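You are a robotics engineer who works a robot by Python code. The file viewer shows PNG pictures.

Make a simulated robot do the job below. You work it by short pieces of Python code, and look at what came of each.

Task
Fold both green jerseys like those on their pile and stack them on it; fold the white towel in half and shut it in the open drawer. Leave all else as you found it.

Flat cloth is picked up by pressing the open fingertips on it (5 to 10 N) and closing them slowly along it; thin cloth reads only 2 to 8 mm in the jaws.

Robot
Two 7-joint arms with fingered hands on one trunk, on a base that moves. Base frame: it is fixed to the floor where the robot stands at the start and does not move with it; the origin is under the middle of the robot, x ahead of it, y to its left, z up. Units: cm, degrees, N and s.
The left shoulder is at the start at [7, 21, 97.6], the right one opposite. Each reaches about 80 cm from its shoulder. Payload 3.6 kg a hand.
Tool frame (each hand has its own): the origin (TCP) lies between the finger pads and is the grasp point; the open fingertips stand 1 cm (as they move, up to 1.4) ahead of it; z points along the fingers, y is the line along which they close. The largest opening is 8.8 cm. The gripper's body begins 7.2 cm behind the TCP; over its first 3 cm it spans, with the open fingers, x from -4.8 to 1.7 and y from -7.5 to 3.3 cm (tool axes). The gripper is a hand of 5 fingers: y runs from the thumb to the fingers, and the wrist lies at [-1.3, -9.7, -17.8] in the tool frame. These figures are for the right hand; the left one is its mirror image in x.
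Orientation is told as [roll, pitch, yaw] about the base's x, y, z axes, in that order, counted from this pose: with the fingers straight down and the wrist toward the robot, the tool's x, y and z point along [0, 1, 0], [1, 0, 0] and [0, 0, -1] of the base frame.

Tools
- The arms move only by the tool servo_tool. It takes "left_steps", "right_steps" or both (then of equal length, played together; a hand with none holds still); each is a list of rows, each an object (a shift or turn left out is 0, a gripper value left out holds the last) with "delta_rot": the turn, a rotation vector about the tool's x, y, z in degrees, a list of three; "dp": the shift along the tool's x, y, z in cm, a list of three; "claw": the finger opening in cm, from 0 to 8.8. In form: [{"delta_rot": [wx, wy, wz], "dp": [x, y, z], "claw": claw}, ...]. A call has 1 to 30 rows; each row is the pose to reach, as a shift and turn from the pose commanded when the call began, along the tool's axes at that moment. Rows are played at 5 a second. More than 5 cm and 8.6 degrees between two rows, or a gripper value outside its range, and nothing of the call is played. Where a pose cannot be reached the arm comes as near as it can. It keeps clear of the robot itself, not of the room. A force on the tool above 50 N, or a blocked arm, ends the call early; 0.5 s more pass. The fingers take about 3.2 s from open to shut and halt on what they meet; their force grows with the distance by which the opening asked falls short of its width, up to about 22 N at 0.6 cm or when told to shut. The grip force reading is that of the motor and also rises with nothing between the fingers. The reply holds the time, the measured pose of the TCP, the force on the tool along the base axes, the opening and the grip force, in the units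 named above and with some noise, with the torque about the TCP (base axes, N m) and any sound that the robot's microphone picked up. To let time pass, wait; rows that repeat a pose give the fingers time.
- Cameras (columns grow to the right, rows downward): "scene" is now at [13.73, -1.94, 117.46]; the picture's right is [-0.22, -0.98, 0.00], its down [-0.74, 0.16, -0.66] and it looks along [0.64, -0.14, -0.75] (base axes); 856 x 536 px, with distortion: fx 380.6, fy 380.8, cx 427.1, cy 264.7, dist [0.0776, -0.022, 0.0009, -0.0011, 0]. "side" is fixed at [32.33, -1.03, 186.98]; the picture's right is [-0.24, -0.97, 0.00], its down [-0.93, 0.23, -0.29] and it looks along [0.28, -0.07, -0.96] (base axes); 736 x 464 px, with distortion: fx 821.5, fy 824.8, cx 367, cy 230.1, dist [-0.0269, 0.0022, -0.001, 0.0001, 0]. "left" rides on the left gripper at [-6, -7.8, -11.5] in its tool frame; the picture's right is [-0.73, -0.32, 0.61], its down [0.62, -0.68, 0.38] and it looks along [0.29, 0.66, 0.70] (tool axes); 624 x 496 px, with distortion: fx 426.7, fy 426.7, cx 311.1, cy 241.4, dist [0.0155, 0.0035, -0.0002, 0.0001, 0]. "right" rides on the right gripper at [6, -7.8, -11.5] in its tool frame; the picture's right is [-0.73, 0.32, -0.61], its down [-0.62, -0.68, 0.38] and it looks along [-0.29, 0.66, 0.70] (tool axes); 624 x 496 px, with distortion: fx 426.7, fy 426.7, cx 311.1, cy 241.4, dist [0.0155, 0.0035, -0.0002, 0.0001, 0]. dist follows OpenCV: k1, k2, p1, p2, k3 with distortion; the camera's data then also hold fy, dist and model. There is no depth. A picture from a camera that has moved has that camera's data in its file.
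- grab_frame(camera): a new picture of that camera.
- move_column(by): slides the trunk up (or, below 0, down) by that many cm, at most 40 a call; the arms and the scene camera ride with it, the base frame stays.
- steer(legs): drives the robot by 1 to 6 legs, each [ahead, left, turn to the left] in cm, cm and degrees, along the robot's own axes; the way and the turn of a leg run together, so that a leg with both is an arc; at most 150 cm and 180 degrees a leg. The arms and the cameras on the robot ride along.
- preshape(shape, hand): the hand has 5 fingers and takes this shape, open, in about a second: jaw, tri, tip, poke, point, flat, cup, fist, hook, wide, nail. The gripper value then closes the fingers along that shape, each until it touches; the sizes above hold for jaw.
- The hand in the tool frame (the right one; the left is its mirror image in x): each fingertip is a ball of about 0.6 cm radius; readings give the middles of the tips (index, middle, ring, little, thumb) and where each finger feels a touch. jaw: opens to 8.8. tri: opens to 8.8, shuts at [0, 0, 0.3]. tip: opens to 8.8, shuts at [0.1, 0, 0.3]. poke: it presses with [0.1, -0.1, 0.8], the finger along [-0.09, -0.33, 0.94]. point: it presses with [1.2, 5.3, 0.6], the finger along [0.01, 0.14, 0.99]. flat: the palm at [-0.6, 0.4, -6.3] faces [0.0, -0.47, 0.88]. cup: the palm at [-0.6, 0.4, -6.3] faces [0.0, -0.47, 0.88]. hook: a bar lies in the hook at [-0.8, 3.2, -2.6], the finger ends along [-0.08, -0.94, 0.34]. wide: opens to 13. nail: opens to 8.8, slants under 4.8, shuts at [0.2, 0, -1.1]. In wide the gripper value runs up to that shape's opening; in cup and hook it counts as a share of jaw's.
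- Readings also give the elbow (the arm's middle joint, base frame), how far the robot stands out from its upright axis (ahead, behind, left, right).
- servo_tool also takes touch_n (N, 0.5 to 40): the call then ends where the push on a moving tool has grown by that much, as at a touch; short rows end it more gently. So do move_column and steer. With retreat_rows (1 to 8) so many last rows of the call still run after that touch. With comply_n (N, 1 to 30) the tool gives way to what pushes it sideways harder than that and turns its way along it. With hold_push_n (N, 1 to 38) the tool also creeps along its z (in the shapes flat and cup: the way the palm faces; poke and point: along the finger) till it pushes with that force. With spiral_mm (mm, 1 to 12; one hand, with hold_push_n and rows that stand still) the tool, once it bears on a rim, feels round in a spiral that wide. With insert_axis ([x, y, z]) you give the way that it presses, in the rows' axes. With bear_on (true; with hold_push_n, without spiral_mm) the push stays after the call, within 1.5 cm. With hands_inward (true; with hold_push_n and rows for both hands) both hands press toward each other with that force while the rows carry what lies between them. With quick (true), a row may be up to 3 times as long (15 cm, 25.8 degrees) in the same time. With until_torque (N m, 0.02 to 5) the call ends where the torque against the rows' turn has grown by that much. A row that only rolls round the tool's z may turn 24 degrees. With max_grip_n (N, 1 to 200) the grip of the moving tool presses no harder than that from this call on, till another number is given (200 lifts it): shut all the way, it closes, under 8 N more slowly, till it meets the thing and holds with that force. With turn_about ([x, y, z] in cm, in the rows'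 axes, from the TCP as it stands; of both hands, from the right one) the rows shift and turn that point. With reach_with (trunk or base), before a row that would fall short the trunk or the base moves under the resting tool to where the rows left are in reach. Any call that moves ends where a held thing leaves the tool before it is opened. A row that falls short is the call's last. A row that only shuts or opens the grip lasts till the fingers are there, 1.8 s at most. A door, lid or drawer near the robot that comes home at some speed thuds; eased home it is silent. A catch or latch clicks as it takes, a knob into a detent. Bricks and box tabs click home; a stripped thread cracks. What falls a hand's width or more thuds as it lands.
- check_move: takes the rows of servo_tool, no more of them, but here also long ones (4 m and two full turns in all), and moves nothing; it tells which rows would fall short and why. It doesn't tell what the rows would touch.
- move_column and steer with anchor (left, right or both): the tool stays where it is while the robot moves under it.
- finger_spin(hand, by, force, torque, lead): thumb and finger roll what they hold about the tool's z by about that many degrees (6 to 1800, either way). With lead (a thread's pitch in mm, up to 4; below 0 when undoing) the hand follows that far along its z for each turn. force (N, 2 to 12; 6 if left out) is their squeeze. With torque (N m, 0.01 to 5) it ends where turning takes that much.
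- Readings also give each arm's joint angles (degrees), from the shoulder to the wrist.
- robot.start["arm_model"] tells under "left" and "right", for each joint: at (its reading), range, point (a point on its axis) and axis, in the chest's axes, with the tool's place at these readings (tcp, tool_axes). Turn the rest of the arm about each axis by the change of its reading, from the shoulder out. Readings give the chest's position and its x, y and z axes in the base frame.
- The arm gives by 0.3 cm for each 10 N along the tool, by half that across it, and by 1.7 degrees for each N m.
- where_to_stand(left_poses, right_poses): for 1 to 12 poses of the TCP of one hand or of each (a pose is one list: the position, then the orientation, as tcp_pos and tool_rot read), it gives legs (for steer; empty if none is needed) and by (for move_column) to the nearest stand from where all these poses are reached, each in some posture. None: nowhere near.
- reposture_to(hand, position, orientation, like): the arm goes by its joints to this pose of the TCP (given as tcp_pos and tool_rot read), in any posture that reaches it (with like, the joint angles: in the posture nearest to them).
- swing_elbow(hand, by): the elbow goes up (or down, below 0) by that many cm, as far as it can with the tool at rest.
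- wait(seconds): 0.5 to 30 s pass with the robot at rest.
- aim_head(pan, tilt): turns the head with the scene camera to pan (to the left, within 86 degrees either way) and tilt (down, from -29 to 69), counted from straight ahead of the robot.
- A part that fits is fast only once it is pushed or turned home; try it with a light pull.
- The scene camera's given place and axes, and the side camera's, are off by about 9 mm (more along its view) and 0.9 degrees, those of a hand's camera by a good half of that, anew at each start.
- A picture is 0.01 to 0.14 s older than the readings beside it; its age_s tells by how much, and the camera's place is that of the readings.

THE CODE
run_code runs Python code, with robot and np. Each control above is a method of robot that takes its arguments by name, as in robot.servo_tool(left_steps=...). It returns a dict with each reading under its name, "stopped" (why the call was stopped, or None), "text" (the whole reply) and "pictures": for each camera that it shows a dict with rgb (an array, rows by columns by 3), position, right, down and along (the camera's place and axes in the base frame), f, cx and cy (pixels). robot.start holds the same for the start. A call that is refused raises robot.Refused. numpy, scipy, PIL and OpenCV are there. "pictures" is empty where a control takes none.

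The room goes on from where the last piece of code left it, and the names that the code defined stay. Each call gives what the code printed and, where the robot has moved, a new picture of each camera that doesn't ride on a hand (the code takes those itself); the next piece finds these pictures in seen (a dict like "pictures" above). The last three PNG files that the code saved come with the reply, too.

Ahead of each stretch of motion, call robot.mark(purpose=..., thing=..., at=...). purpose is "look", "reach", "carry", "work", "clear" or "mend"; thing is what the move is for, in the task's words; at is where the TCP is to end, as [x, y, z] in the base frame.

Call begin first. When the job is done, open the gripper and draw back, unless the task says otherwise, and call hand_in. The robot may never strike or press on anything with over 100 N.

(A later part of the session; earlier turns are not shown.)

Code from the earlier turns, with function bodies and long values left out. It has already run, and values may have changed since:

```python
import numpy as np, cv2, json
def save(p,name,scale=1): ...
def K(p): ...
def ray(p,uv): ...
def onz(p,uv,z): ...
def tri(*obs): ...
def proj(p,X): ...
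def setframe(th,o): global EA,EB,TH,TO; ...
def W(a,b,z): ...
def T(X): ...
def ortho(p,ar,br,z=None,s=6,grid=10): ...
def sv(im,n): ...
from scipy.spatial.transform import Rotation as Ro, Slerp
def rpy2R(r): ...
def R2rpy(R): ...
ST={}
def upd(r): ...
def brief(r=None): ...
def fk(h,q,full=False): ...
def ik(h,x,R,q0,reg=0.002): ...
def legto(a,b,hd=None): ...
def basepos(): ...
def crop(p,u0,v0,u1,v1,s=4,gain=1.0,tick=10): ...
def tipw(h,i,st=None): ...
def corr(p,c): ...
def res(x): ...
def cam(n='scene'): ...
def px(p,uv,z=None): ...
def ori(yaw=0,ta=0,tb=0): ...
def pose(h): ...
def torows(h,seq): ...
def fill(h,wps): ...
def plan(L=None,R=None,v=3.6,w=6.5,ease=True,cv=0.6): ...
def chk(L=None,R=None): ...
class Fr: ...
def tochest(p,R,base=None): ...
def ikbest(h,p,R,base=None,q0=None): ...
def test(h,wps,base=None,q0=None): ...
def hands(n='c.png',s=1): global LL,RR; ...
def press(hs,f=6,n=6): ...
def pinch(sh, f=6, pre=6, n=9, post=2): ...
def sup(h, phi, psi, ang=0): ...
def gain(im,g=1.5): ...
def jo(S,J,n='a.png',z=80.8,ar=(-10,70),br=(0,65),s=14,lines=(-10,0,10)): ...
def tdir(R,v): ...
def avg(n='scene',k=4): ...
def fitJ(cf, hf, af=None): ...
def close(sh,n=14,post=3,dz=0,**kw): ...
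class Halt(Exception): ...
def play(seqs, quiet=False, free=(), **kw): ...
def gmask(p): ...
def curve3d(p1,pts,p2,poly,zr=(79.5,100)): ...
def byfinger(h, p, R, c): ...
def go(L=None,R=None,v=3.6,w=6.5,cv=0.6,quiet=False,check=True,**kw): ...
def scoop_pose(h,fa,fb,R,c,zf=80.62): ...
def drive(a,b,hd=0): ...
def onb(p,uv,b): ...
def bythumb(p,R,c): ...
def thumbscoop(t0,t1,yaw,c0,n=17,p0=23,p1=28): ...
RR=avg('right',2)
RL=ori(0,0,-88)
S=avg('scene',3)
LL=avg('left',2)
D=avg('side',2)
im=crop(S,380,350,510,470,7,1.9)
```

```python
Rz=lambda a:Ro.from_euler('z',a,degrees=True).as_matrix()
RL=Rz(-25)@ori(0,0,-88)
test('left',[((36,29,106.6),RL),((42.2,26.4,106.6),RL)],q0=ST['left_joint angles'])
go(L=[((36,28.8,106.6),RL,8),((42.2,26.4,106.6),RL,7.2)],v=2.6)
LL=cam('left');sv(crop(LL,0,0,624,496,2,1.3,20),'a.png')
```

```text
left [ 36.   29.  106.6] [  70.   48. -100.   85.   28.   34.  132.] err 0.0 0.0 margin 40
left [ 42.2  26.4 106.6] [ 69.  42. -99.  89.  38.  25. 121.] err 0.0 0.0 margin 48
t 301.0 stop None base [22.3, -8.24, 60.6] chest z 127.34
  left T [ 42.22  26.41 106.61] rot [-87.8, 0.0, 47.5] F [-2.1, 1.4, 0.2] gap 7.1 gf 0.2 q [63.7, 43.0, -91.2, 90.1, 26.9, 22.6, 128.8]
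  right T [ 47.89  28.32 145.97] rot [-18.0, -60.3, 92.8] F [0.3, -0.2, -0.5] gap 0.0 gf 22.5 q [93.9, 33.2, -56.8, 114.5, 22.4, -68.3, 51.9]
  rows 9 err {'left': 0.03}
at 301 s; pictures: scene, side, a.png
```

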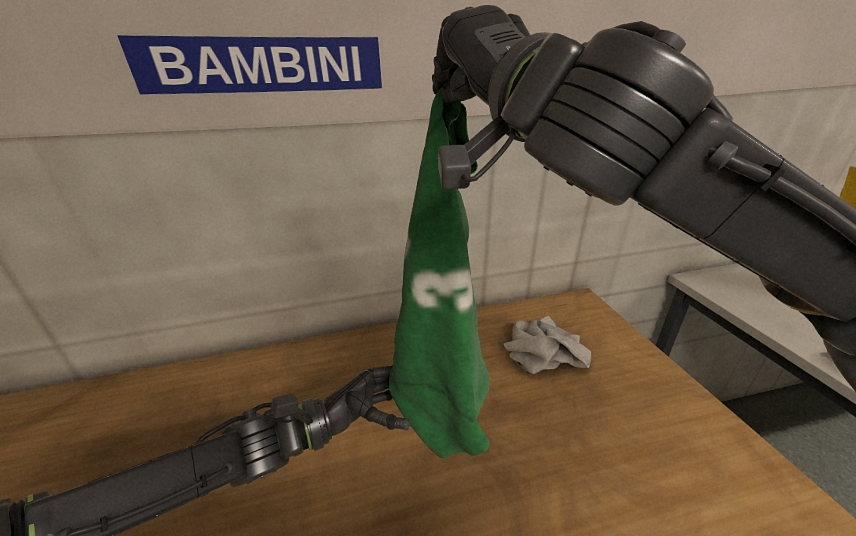

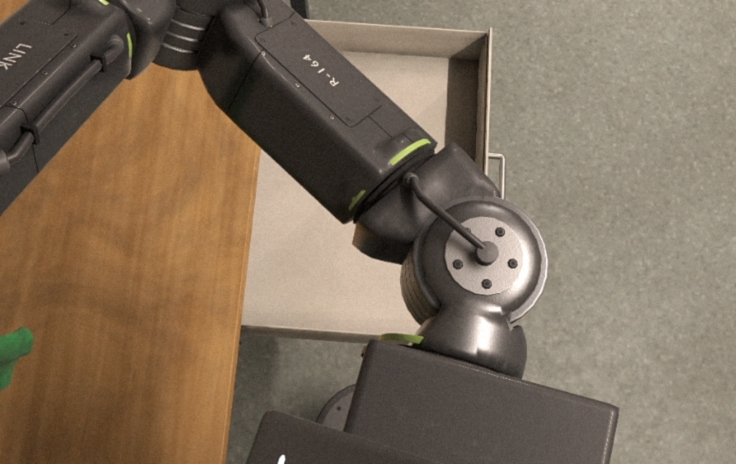

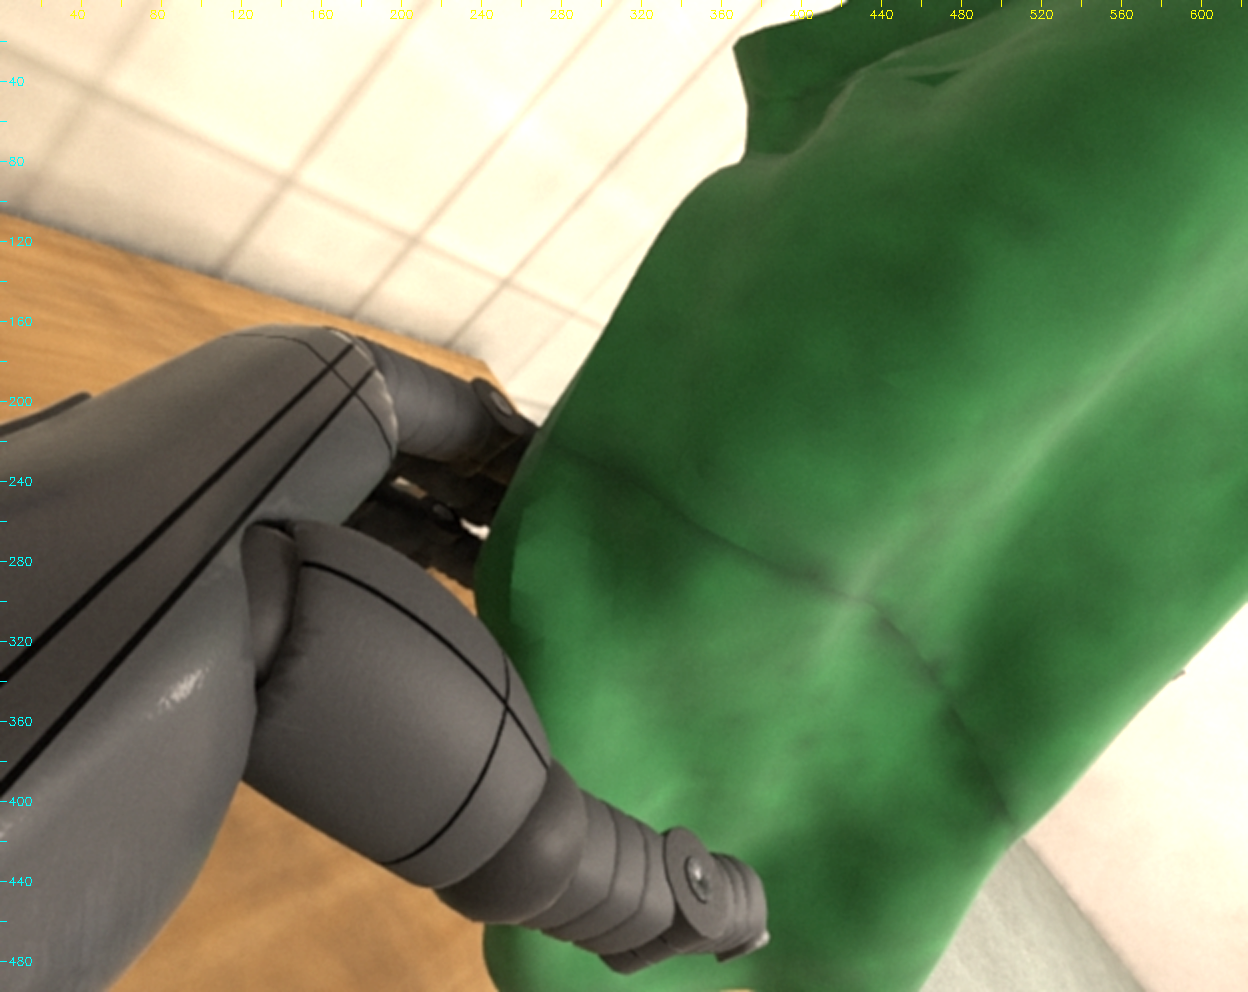

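```python
p0=np.array([41.5,26.8,106.1])
go(L=[(p0,RL,0)],cv=0.55)
if ST['left_gripper_force']<15: upd(robot.servo_tool(left_steps=[{'dp':[0,0,0],'claw':0}]*2));brief()
LL=cam('left');sv(crop(LL,0,0,624,496,1,1.3,20),'a.png')
pl,Rl=pose('left');pr,Rr=pose('right');print(pl,pr,np.linalg.norm(pl-pr))
Ls=[];Rs=[]
m0=(pl+pr)/2;a0=np.degrees(np.arctan2(pr[2]-pl[2],pr[0]-pl[0]))
for u in (.25,.5,.75,1):
    an=np.radians(a0+(-17-a0)*u);m=m0+(np.array([44,32,131])-m0)*u;d=np.array([np.cos(an)*.978,-np.cos(an)*.208,np.sin(an)])*19.6
    from scipy.spatial.transform import Slerp
    sl=lambda A,B,u:Slerp([0,1],Ro.from_matrix([A,B]))(u).as_matrix()
    Ls.append((m-d,sl(Rl,Rz(-12)@ori(-10,55,-10),u),0));Rs.append((m+d,sl(Rr,Rz(-12)@ori(10,45,10),u),0))
test('left',[x[:2] for x in Ls],q0=ST['left_joint angles']);test('right',[x[:2] for x in Rs],q0=ST['right_joint angles'])
```

```text
t 307.1 stop None base [22.3, -8.24, 60.6] chest z 127.34
  left T [ 41.51  26.83 106.08] rot [-87.8, 0.0, 47.5] F [-1.6, 1.3, 0.7] gap 0.67 gf 21.6 q [63.7, 43.2, -91.9, 88.7, 26.5, 24.4, 129.3]
  right T [ 47.89  28.32 145.96] rot [-18.0, -60.3, 92.8] F [0.6, -0.2, -1.1] gap 0.0 gf 22.1 q [93.9, 33.2, -56.8, 114.5, 22.4, -68.3, 51.9]
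  rows 16 err {'left': 0.04}
[ 41.51  26.83 106.08] [ 47.89  28.32 145.96] 40.41417201923108
left [ 33.93  30.94 110.93] [ 78.  57. -98. 100.  30.  11. 114.] err 0.0 0.0 margin 44
left [ 28.09  33.25 118.14] [ 89.  68. -96. 111.  41.  -6.  89.] err 0.0 0.0 margin 33
left [ 25.17  34.94 127.2 ] [ 91.  70. -83. 117.  35. -26.  78.] err 0.0 0.0 margin 27
left [ 25.67  35.9  136.73] [ 99.  63. -78. 119.  26. -45.  68.] err 0.0 0.0 margin 25
right [ 55.12  26.43 143.6 ] [108.  52. -75. 119.  32. -56.  64.] err 0.0 0.0 margin 25
right [ 60.61  26.33 138.88] [104.  62. -78. 120.  34. -49.  63.] err 0.0 0.0 margin 24
right [ 63.18  26.85 132.31] [ 95.  66. -78. 121.  29. -45.  66.] err 0.0 0.0 margin 23
right [ 62.33  28.1  125.27] [ 85.  63. -77. 121.  20. -46.  71.] err 0.0 0.0 margin 23
at 307 s; pictures: scene, side, a.png
```

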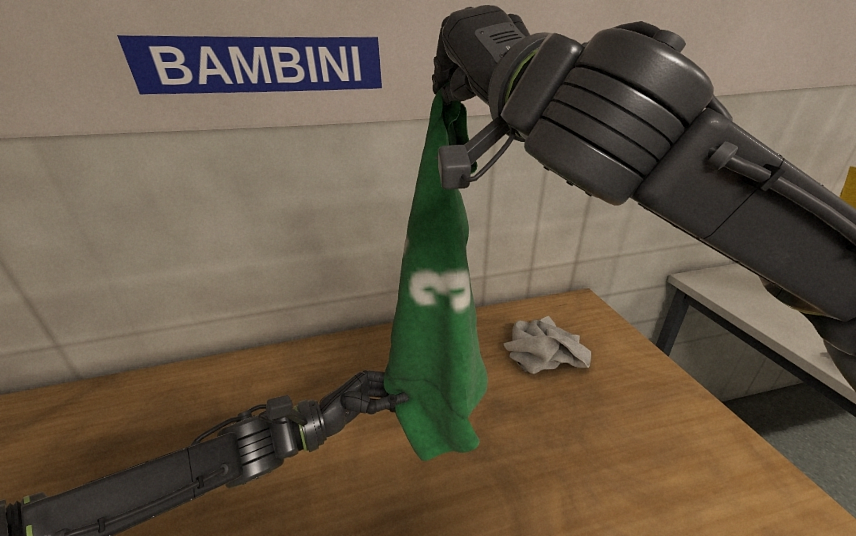

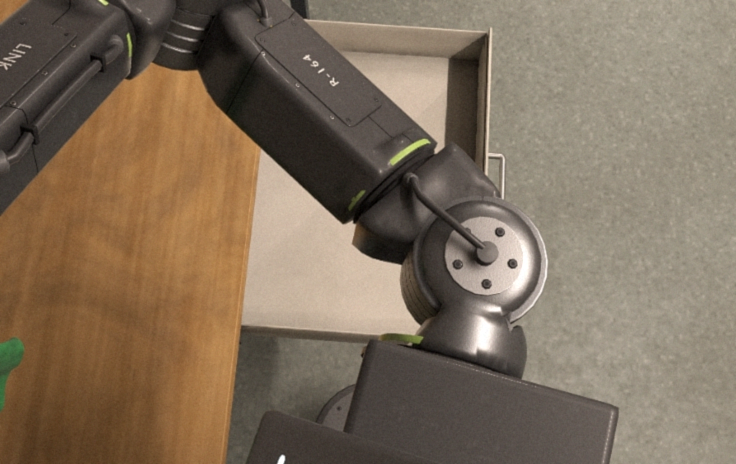

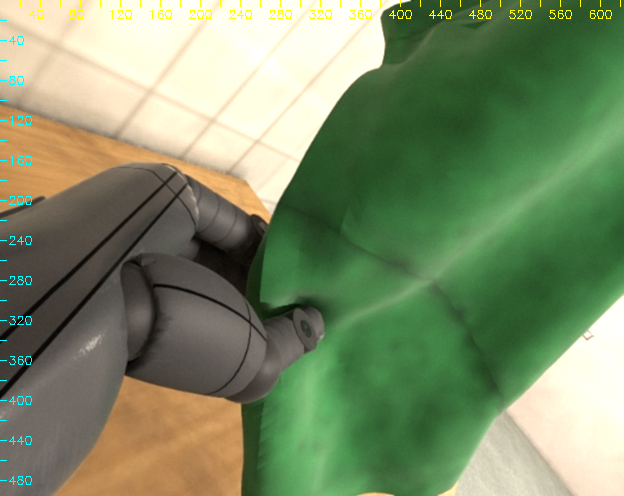

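```python
Ls=[];Rs=[]
for u in (.25,.5,.75,1):
    an=np.radians(a0+(-17-a0)*u);m=m0+(np.array([46,40,131])-m0)*u;d=np.array([np.cos(an)*.978,-np.cos(an)*.208,np.sin(an)])*19.7
    Ls.append((m-d,sl(Rl,Rz(-12)@ori(-10,55,-10),u),0));Rs.append((m+d,sl(Rr,Rz(-12)@ori(10,45,10),u),0))
robot.mark(purpose="work",thing="second green jersey",at=W(*Ls[-1][0]).tolist())
go(L=Ls,R=Rs,v=3.0)
print(ST['left_gripper_force'],ST['right_gripper_force'])
drive(23,-22,0)
upd(robot.aim_head(pan=0,tilt=30));brief()
S=avg('scene',3);sv(crop(S,230,60,630,460,3,1.6,20),'a.png');hands('c.png',1.3)
```

```text
t 311.4 stop None base [22.3, -8.24, 60.6] chest z 127.46
  left T [ 27.44  43.94 136.68] rot [4.1, -55.4, 43.2] F [-0.4, -0.4, -0.2] gap 0.19 gf 21.8 q [130.4, 48.5, -124.3, 99.3, 9.2, -28.9, 104.1]
  right T [ 64.51  36.08 125.29] rot [-0.6, -46.0, 75.1] F [0.0, 0.0, 0.2] gap 0.0 gf 22.1 q [70.4, 49.7, -57.2, 101.4, 26.9, -41.2, 49.4]
  rows 18 err {'left': 0.16, 'right': 0.1}
21.8 22.1
base (array([ 23.1 , -21.57]), np.float64(-0.20000000000000284)) None
t 314.7 stop None base [15.54, -0.52, 72.3] chest z 127.46
  left T [  4.35  46.35 136.67] rot [4.0, -55.4, 55.2] F [0.1, -0.2, 0.0] gap 0.22 gf 22.4 q [130.4, 48.5, -124.2, 99.3, 9.1, -28.8, 104.2]
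  right T [ 42.21  46.32 125.27] rot [-0.3, -45.6, 86.9] F [0.2, 0.2, -0.3] gap 0.0 gf 21.6 q [70.6, 49.7, -57.3, 101.3, 27.5, -41.5, 49.3]
at 316 s; pictures: scene, side, a.png, c.png
```

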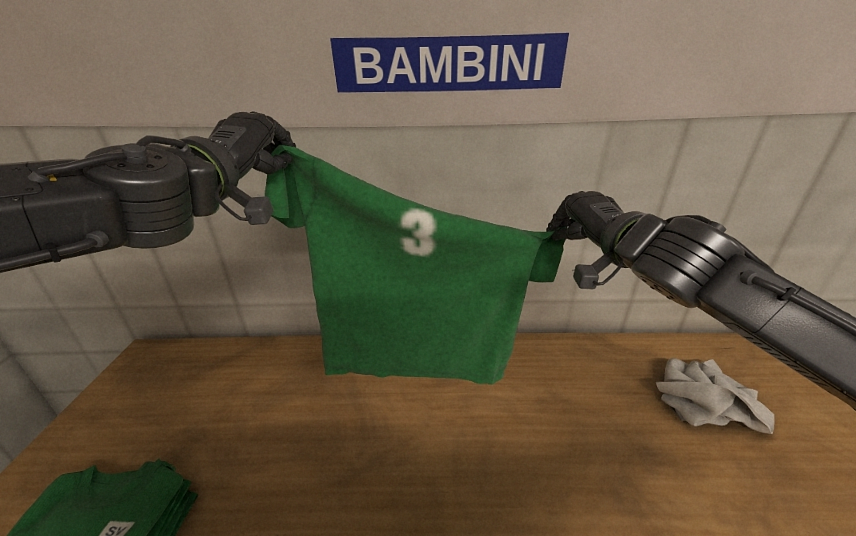

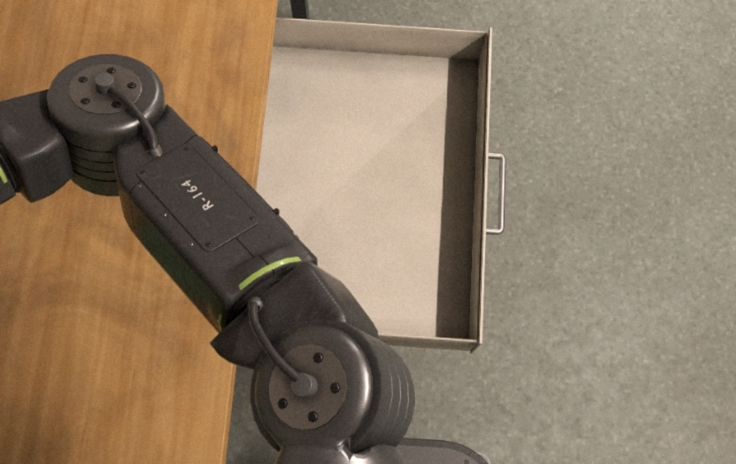

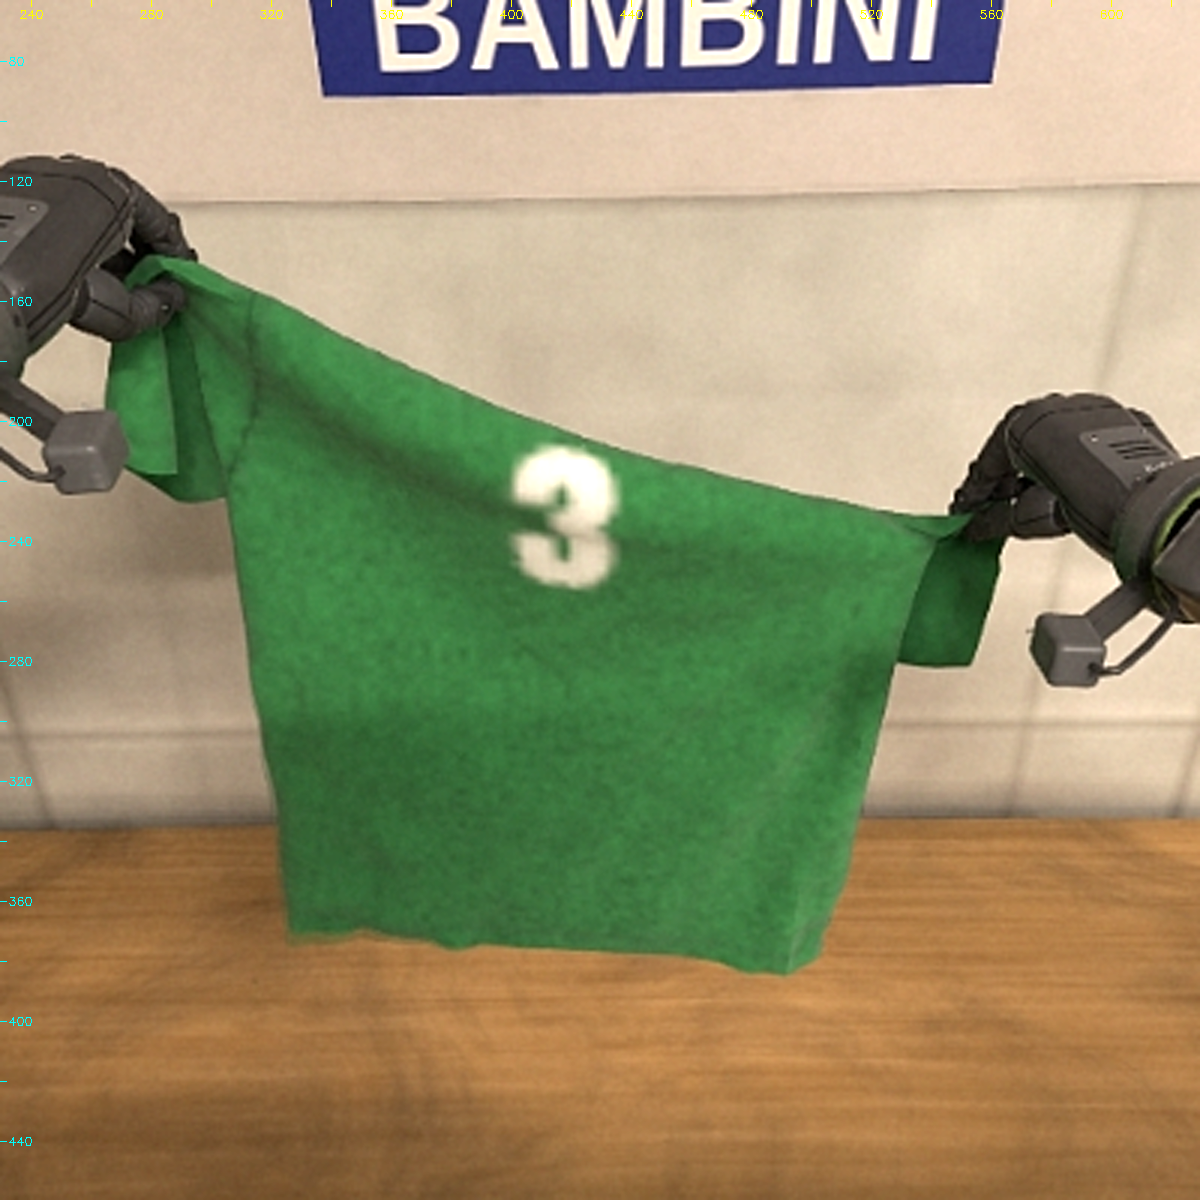

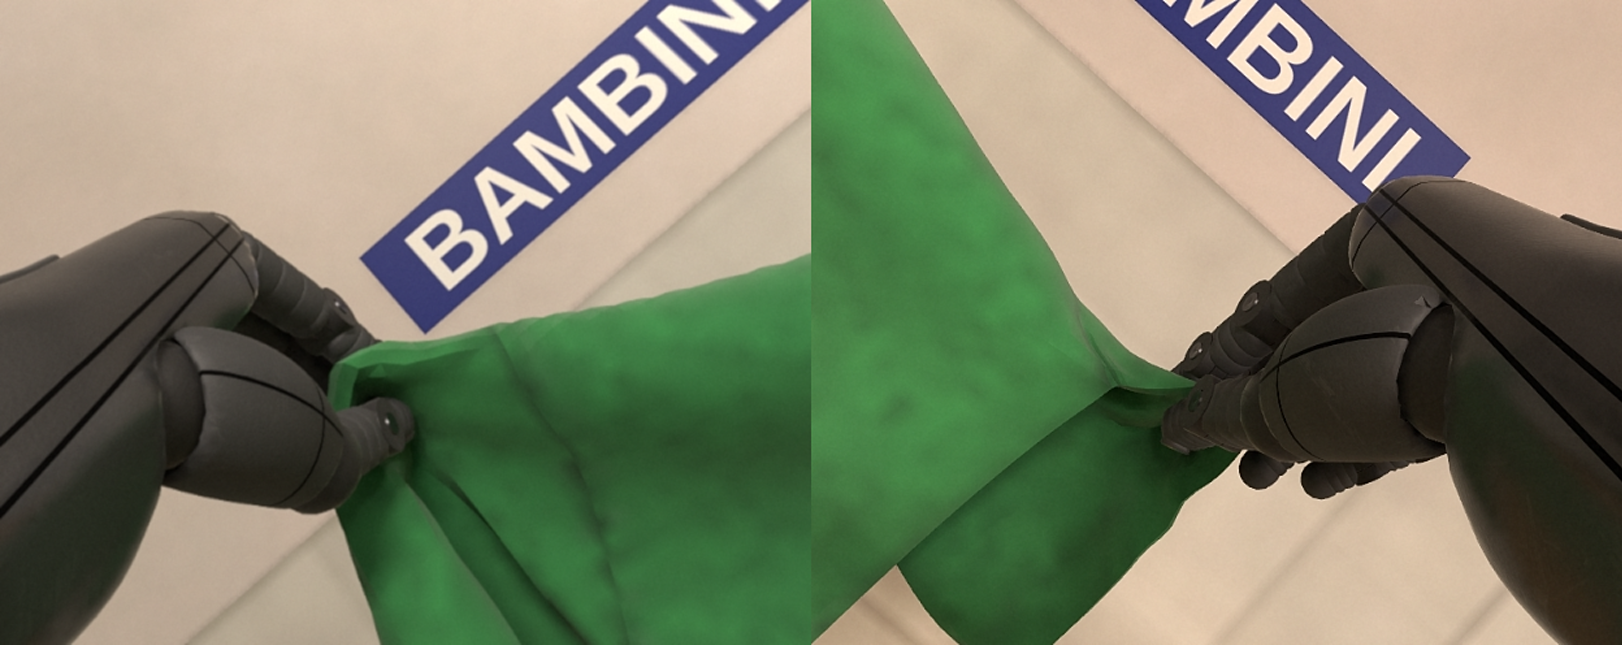

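```python
for b in (44,46.3,49):
    print(b,[np.round(onb(S,uv,b),1).tolist() for uv in [(326,373),(420,376),(492,383),(503,377),(305,226),(541,239),(313,158),(418,232),(288,217),(553,281)]])
def laypath(aL=3.5,aR=42.5,dl=11.5):
    Ls=[];Rs=[]
    for b,z,th,ta,yl in [(56,115,90,42,-20),(53,107.5,85,38,-26),(42,97.5,65,28,-30),(31,88.5,38,18,-28),(24.5,84,12,10,-22),(23,82.8,0,8,-20)]:
        t=np.radians(th)
        Rs.append(((aR,b,z),ori(8,ta,5),0));Ls.append(((aL,b-dl*np.cos(t),z+dl*np.sin(t)),ori(yl,ta,-5),0))
    return Ls,Rs
Ls,Rs=laypath()
test('left',[x[:2] for x in Ls],q0=ST['left_joint angles']);test('right',[x[:2] for x in Rs],q0=ST['right_joint angles'])
```

```text
44 [[4.0, 44.0, 99.5], [20.8, 44.0, 98.3], [33.9, 44.0, 96.3], [35.8, 44.0, 97.8], [5.3, 44.0, 128.3], [39.1, 44.0, 125.6], [8.0, 44.0, 137.8], [21.2, 44.0, 127.1], [3.2, 44.0, 129.7], [41.9, 44.0, 118.3]]
46.3 [[3.1, 46.3, 97.1], [20.7, 46.3, 95.8], [34.4, 46.3, 93.8], [36.4, 46.3, 95.3], [4.5, 46.3, 127.3], [39.8, 46.3, 124.5], [7.4, 46.3, 137.2], [21.2, 46.3, 126.0], [2.3, 46.3, 128.7], [42.7, 46.3, 116.8]]
49 [[2.1, 49.0, 94.4], [20.6, 49.0, 93.0], [35.0, 49.0, 90.8], [37.1, 49.0, 92.5], [3.5, 49.0, 126.0], [40.7, 49.0, 123.1], [6.6, 49.0, 136.5], [21.1, 49.0, 124.7], [1.2, 49.0, 127.6], [43.8, 49.0, 115.1]]
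left [  3.5  56.  126.5] [ 104.   37. -103.   67.   55.  -17.   38.] err 0.0 0.0 margin 44
left [  3.5   52.   118.96] [ 89.  45. -88.  79.  51. -22.  28.] err 0.0 0.0 margin 59
left [  3.5   37.14 107.92] [ 70.  63. -80. 112.  33. -32.  41.] err 0.0 0.0 margin 32
left [ 3.5  21.94 95.58] [ 41.  74. -77. 131.   3. -36.  64.] err 0.0 0.0 margin 13
left [ 3.5  13.25 86.39] [ 20.  71. -76. 130. -16. -41.  79.] err 0.0 0.0 margin 14
left [ 3.5 11.5 82.8] [ 12.  68. -72. 125. -20. -40.  82.] err 0.0 0.0 margin 19
right [ 42.5  56.  115. ] [ 68.  33. -61.  70.  18. -29.  47.] err 0.0 0.0 margin 52
right [ 42.5  53.  107.5] [ 58.  35. -58.  75.  12. -29.  51.] err 0.0 0.0 margin 52
right [42.5 42.  97.5] [ 42.  45. -58.  96.   7. -39.  59.] err 0.0 0.0 margin 42
right [42.5 31.  88.5] [ 27.  51. -58. 107.   0. -43.  67.] err 0.0 0.0 margin 37
right [42.5 24.5 84. ] [ 20.  53. -60. 111.   1. -45.  68.] err 0.0 0.0 margin 33
right [42.5 23.  82.8] [ 18.  53. -60. 111.   1. -45.  68.] err 0.0 0.0 margin 33
at 316 s; pictures: none, as the robot has not moved
```

```python
def laypath(aL=3.8,aR=42.5,dl=10.8):
    Ls=[];Rs=[]
    for b,z,th,ta,yl in [(55,120,90,44,-16),(58,114,90,42,-22),(54,108,85,38,-28),(42,98,65,28,-32),(31,89,38,18,-30),(24.5,84.5,12,10,-24),(22.5,83.0,0,8,-20)]:
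        t=np.radians(th)
        Rs.append(((aR,b,z),ori(8,ta,5),0));Ls.append(((aL,b-dl*np.cos(t),z+dl*np.sin(t)),ori(yl,ta,-5),0))
    return Ls,Rs
Ls,Rs=laypath()
robot.mark(purpose="work",thing="second green jersey",at=W(*Rs[-1][0]).tolist())
go(L=Ls,R=Rs,v=2.6)
upd(robot.aim_head(pan=0,tilt=55))
S=avg('scene',3);sv(ortho(S,(-15,60),(-5,65),z=80.6,s=14),'a.png');hands('c.png',1.3)
```

```text
t 325.1 stop None base [15.54, -0.52, 72.3] chest z 127.4
  left T [ 3.67 11.79 82.97] rot [-1.6, -9.0, 52.2] F [-0.7, 0.1, 0.3] gap 0.19 gf 22.1 q [57.6, 64.7, -123.7, 125.4, -27.4, -48.3, 104.7]
  right T [42.54 22.63 82.89] rot [4.1, -8.4, 80.7] F [0.1, 0.4, 0.1] gap 0.0 gf 22.3 q [18.7, 54.2, -60.8, 112.0, 1.2, -44.9, 69.2]
  rows 33 err {'left': 0.16, 'right': 0.18}
at 326 s; pictures: scene, side, a.png, c.png
```

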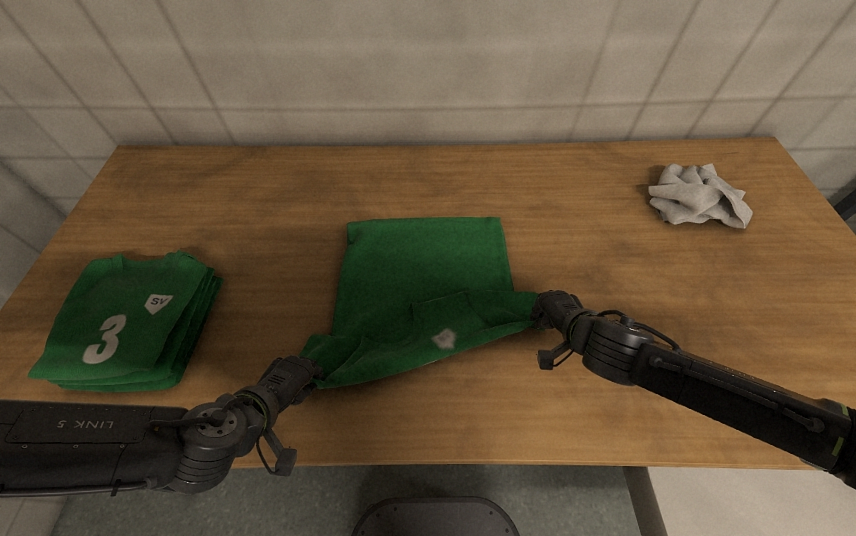

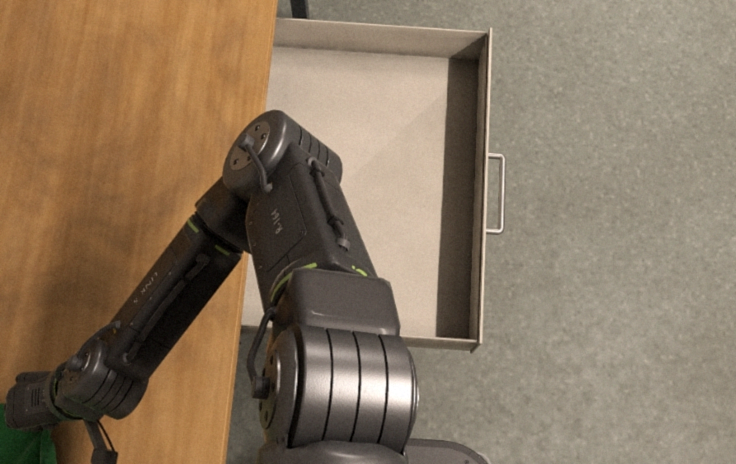

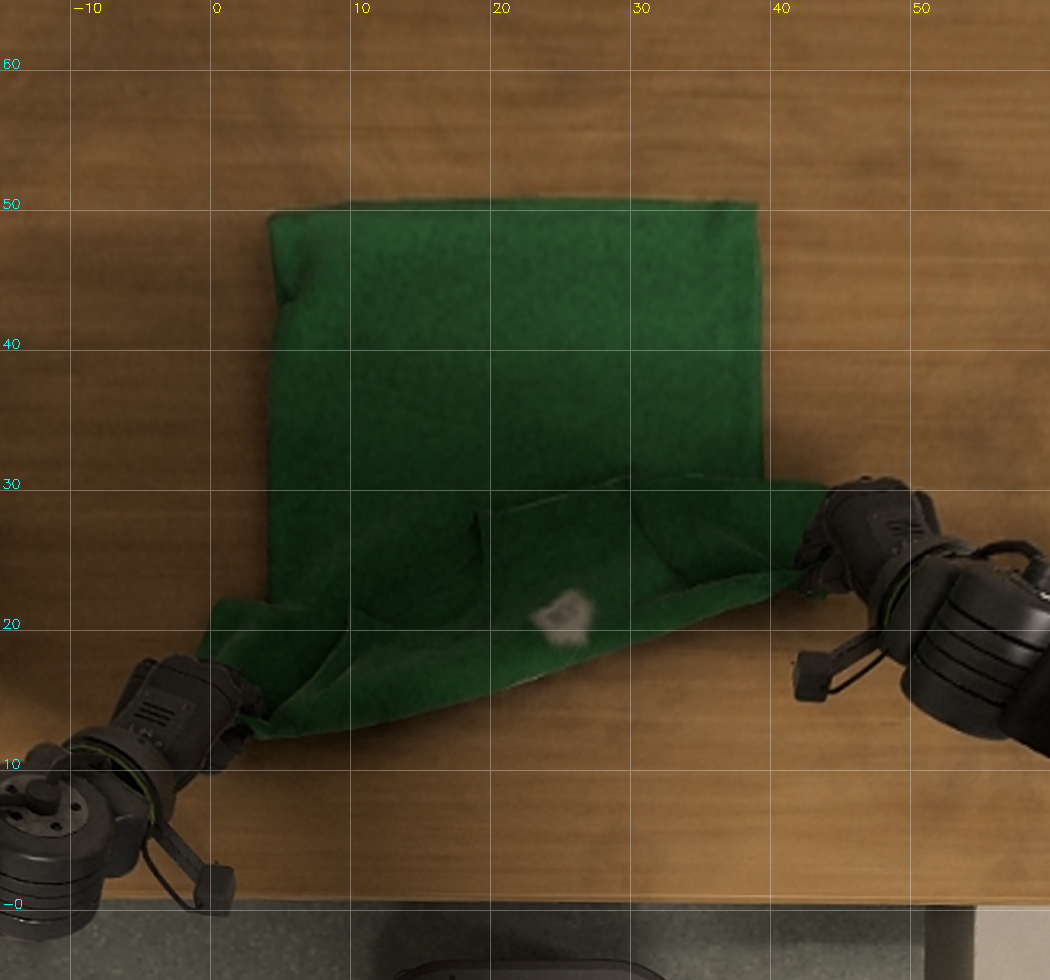

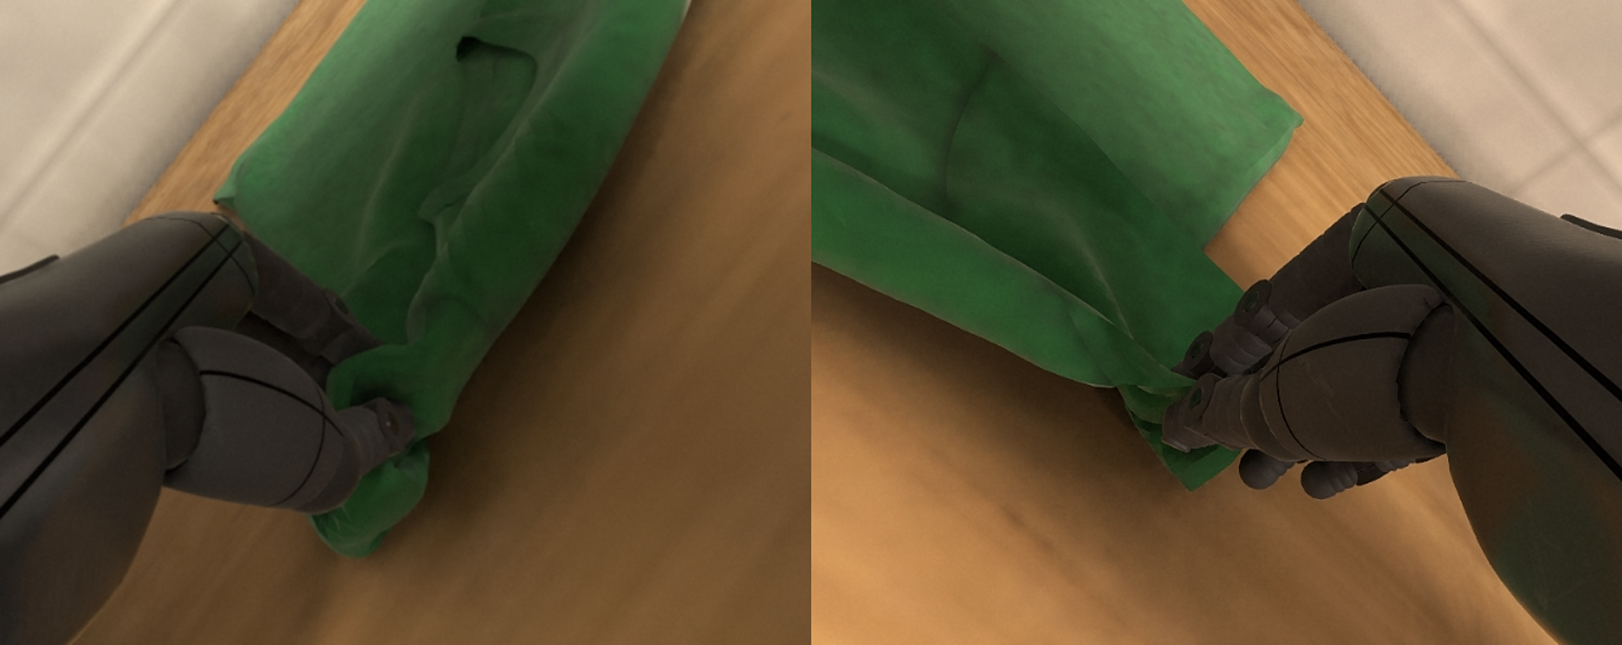

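```python
pl,Rl=pose('left');pr,Rr=pose('right')
robot.mark(purpose="clear",thing="second green jersey",at=W(*(pr+[0,-2,8])).tolist())
Ls=[(pl+tdir(Rl,[0,-1.6,0])+[0,0,-.3],Rl,3.2),(pl+tdir(Rl,[0,-5,0])+[0,0,.2],Rl,4.2),((3,7,89),ori(-18,6,-3),4.8)]
Rs=[(pr+tdir(Rr,[0,-1.6,0]),Rr,3.2),(pr+tdir(Rr,[0,-2.1,0])+[0,0,4],Rr,4.2),((43,23,91),ori(8,4,3),4.8)]
go(L=Ls,R=Rs,v=2.5,free=('left','right'))
robot.mark(purpose="reach",thing="second green jersey",at=W(21.5,27,82).tolist())
go(L=[((12,16,93),ori(-8,2,0),4.8),((20,24,91),ori(0,0,0),4.8)],R=[((42.5,24,91.5),ori(4,2,0),4.8),((42,25,91),ori(0,0,0),4.8)],free=('left','right'))
S=avg('scene',3);sv(gain(ortho(S,(-15,60),(-5,55),z=81,s=14),1.6),'a.png');hands('c.png',1.3)
```

```text
t 329.3 stop None base [15.54, -0.52, 72.3] chest z 127.55
  left T [ 2.97  6.95 89.01] rot [-1.1, -6.8, 54.5] F [-0.5, -0.2, 0.1] gap 4.68 gf 0.1 q [57.0, 75.9, -122.9, 142.1, -22.9, -54.8, 94.9]
  right T [42.91 22.9  91.03] rot [2.5, -4.9, 80.7] F [-0.6, 0.2, -0.1] gap 4.63 gf 0.0 q [27.6, 59.9, -59.4, 123.9, 17.5, -57.6, 62.3]
  rows 12 err {'left': 0.06, 'right': 0.14}
t 332.1 stop None base [15.54, -0.52, 72.3] chest z 127.47
  left T [20.15 23.99 90.93] rot [-0.2, 0.2, 72.4] F [-0.9, -0.4, -0.2] gap 4.68 gf 0.0 q [79.6, 24.2, -115.1, 112.5, 30.1, -74.7, 107.8]
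  right T [42.16 24.99 90.97] rot [-0.2, 0.3, 72.3] F [-0.1, 0.1, 0.0] gap 4.63 gf 0.0 q [32.6, 51.4, -59.2, 119.4, 20.6, -72.2, 63.5]
  rows 9 err {'left': 0.16, 'right': 0.16}
at 332 s; pictures: scene, side, a.png, c.png
```

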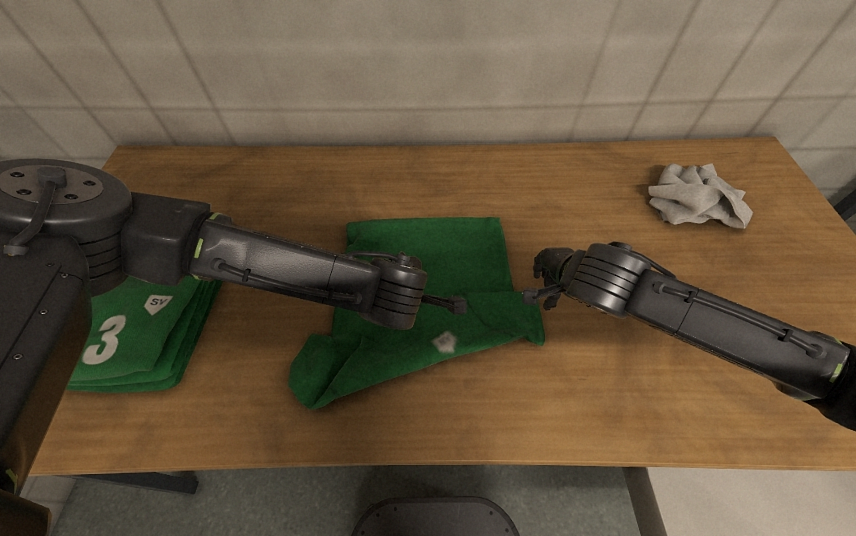

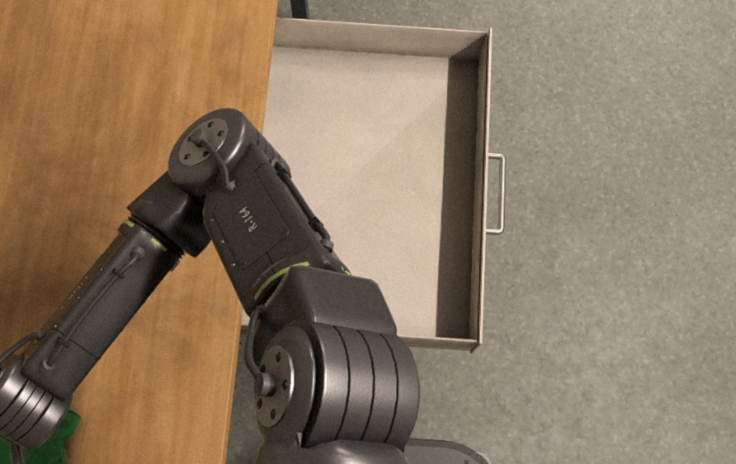

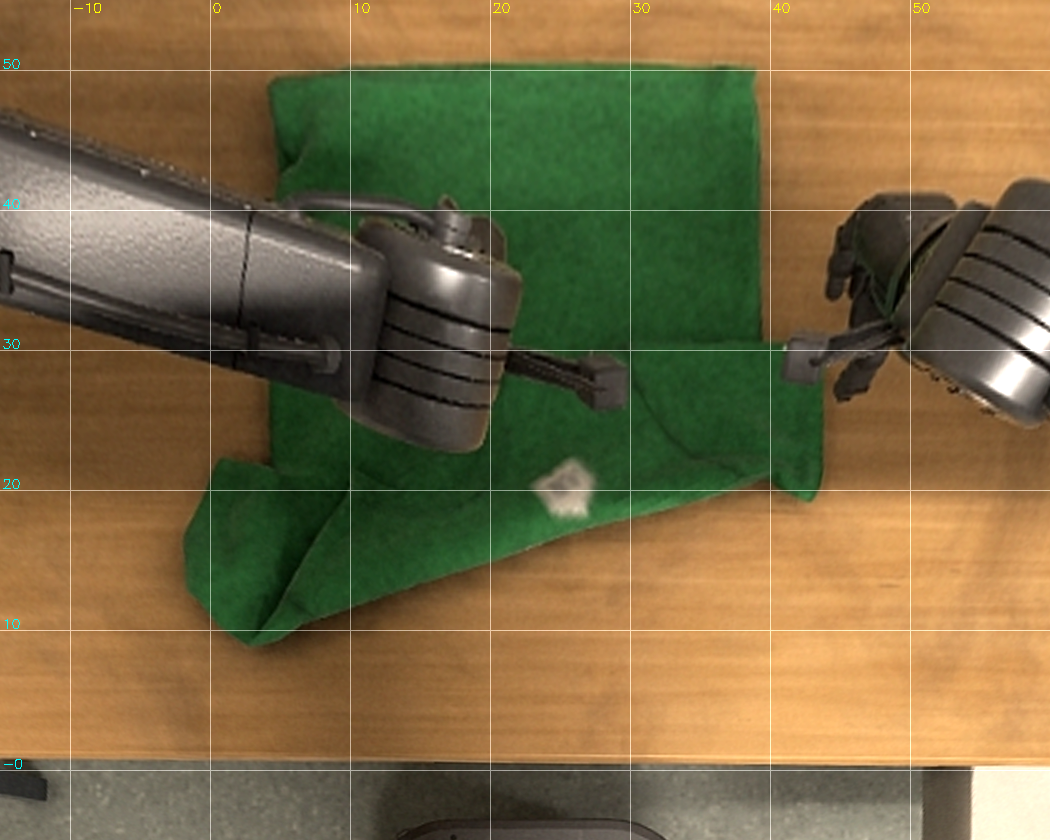

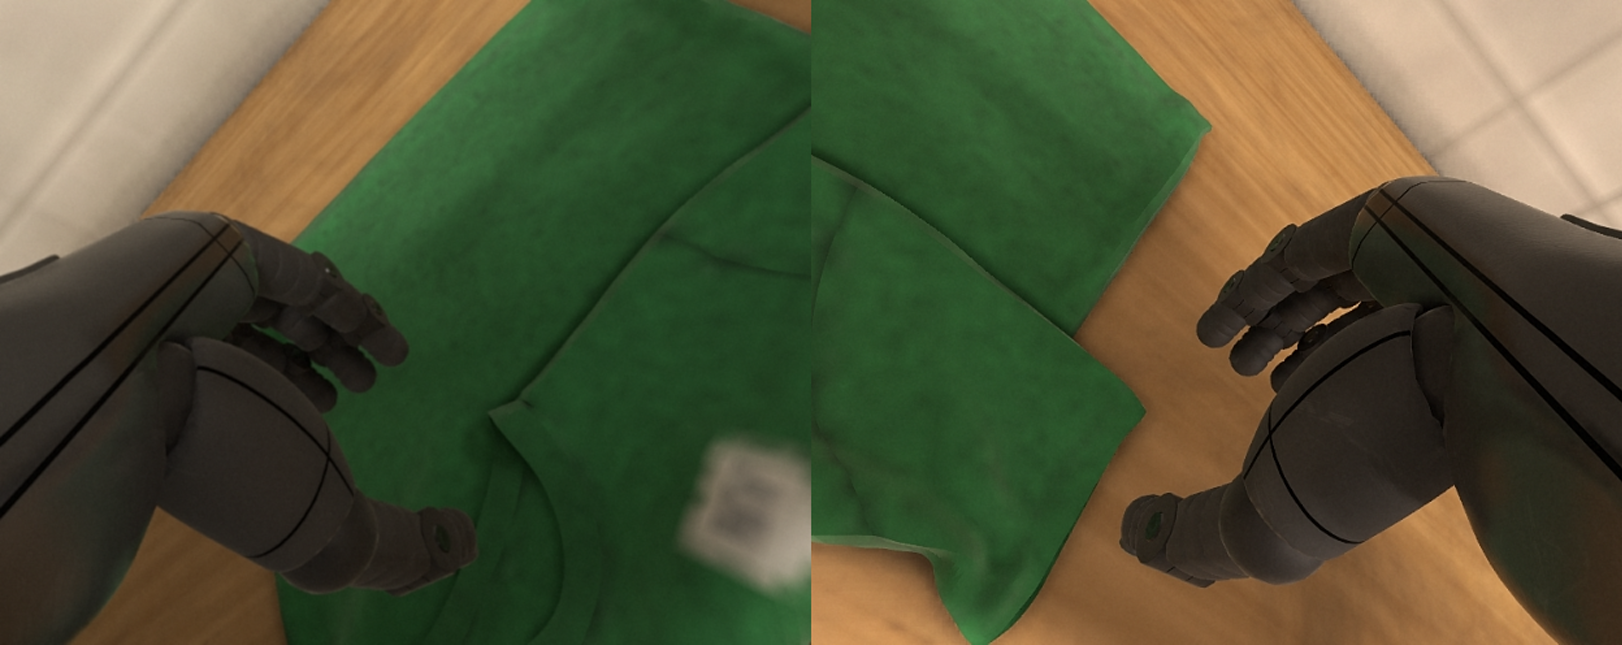

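```python
sv(np.hstack([gain(ortho(LL,(10,40),(15,40),z=81.2,s=25,grid=5),1.7),gain(ortho(RR,(25,50),(15,40),z=81.0,s=25,grid=5),1.7)]),'a.png')
sv(crop(S,275,310,405,420,8,2.4),'b.png')
x,e=tri((LL,(662/1.3,233/1.3)),(RR,((857-811)/1.3,187/1.3)));print(T(x),e)
```

```text
[29.8  30.16 81.2 ] [0.06, 0.06]
at 332 s; pictures: a.png, b.png
```

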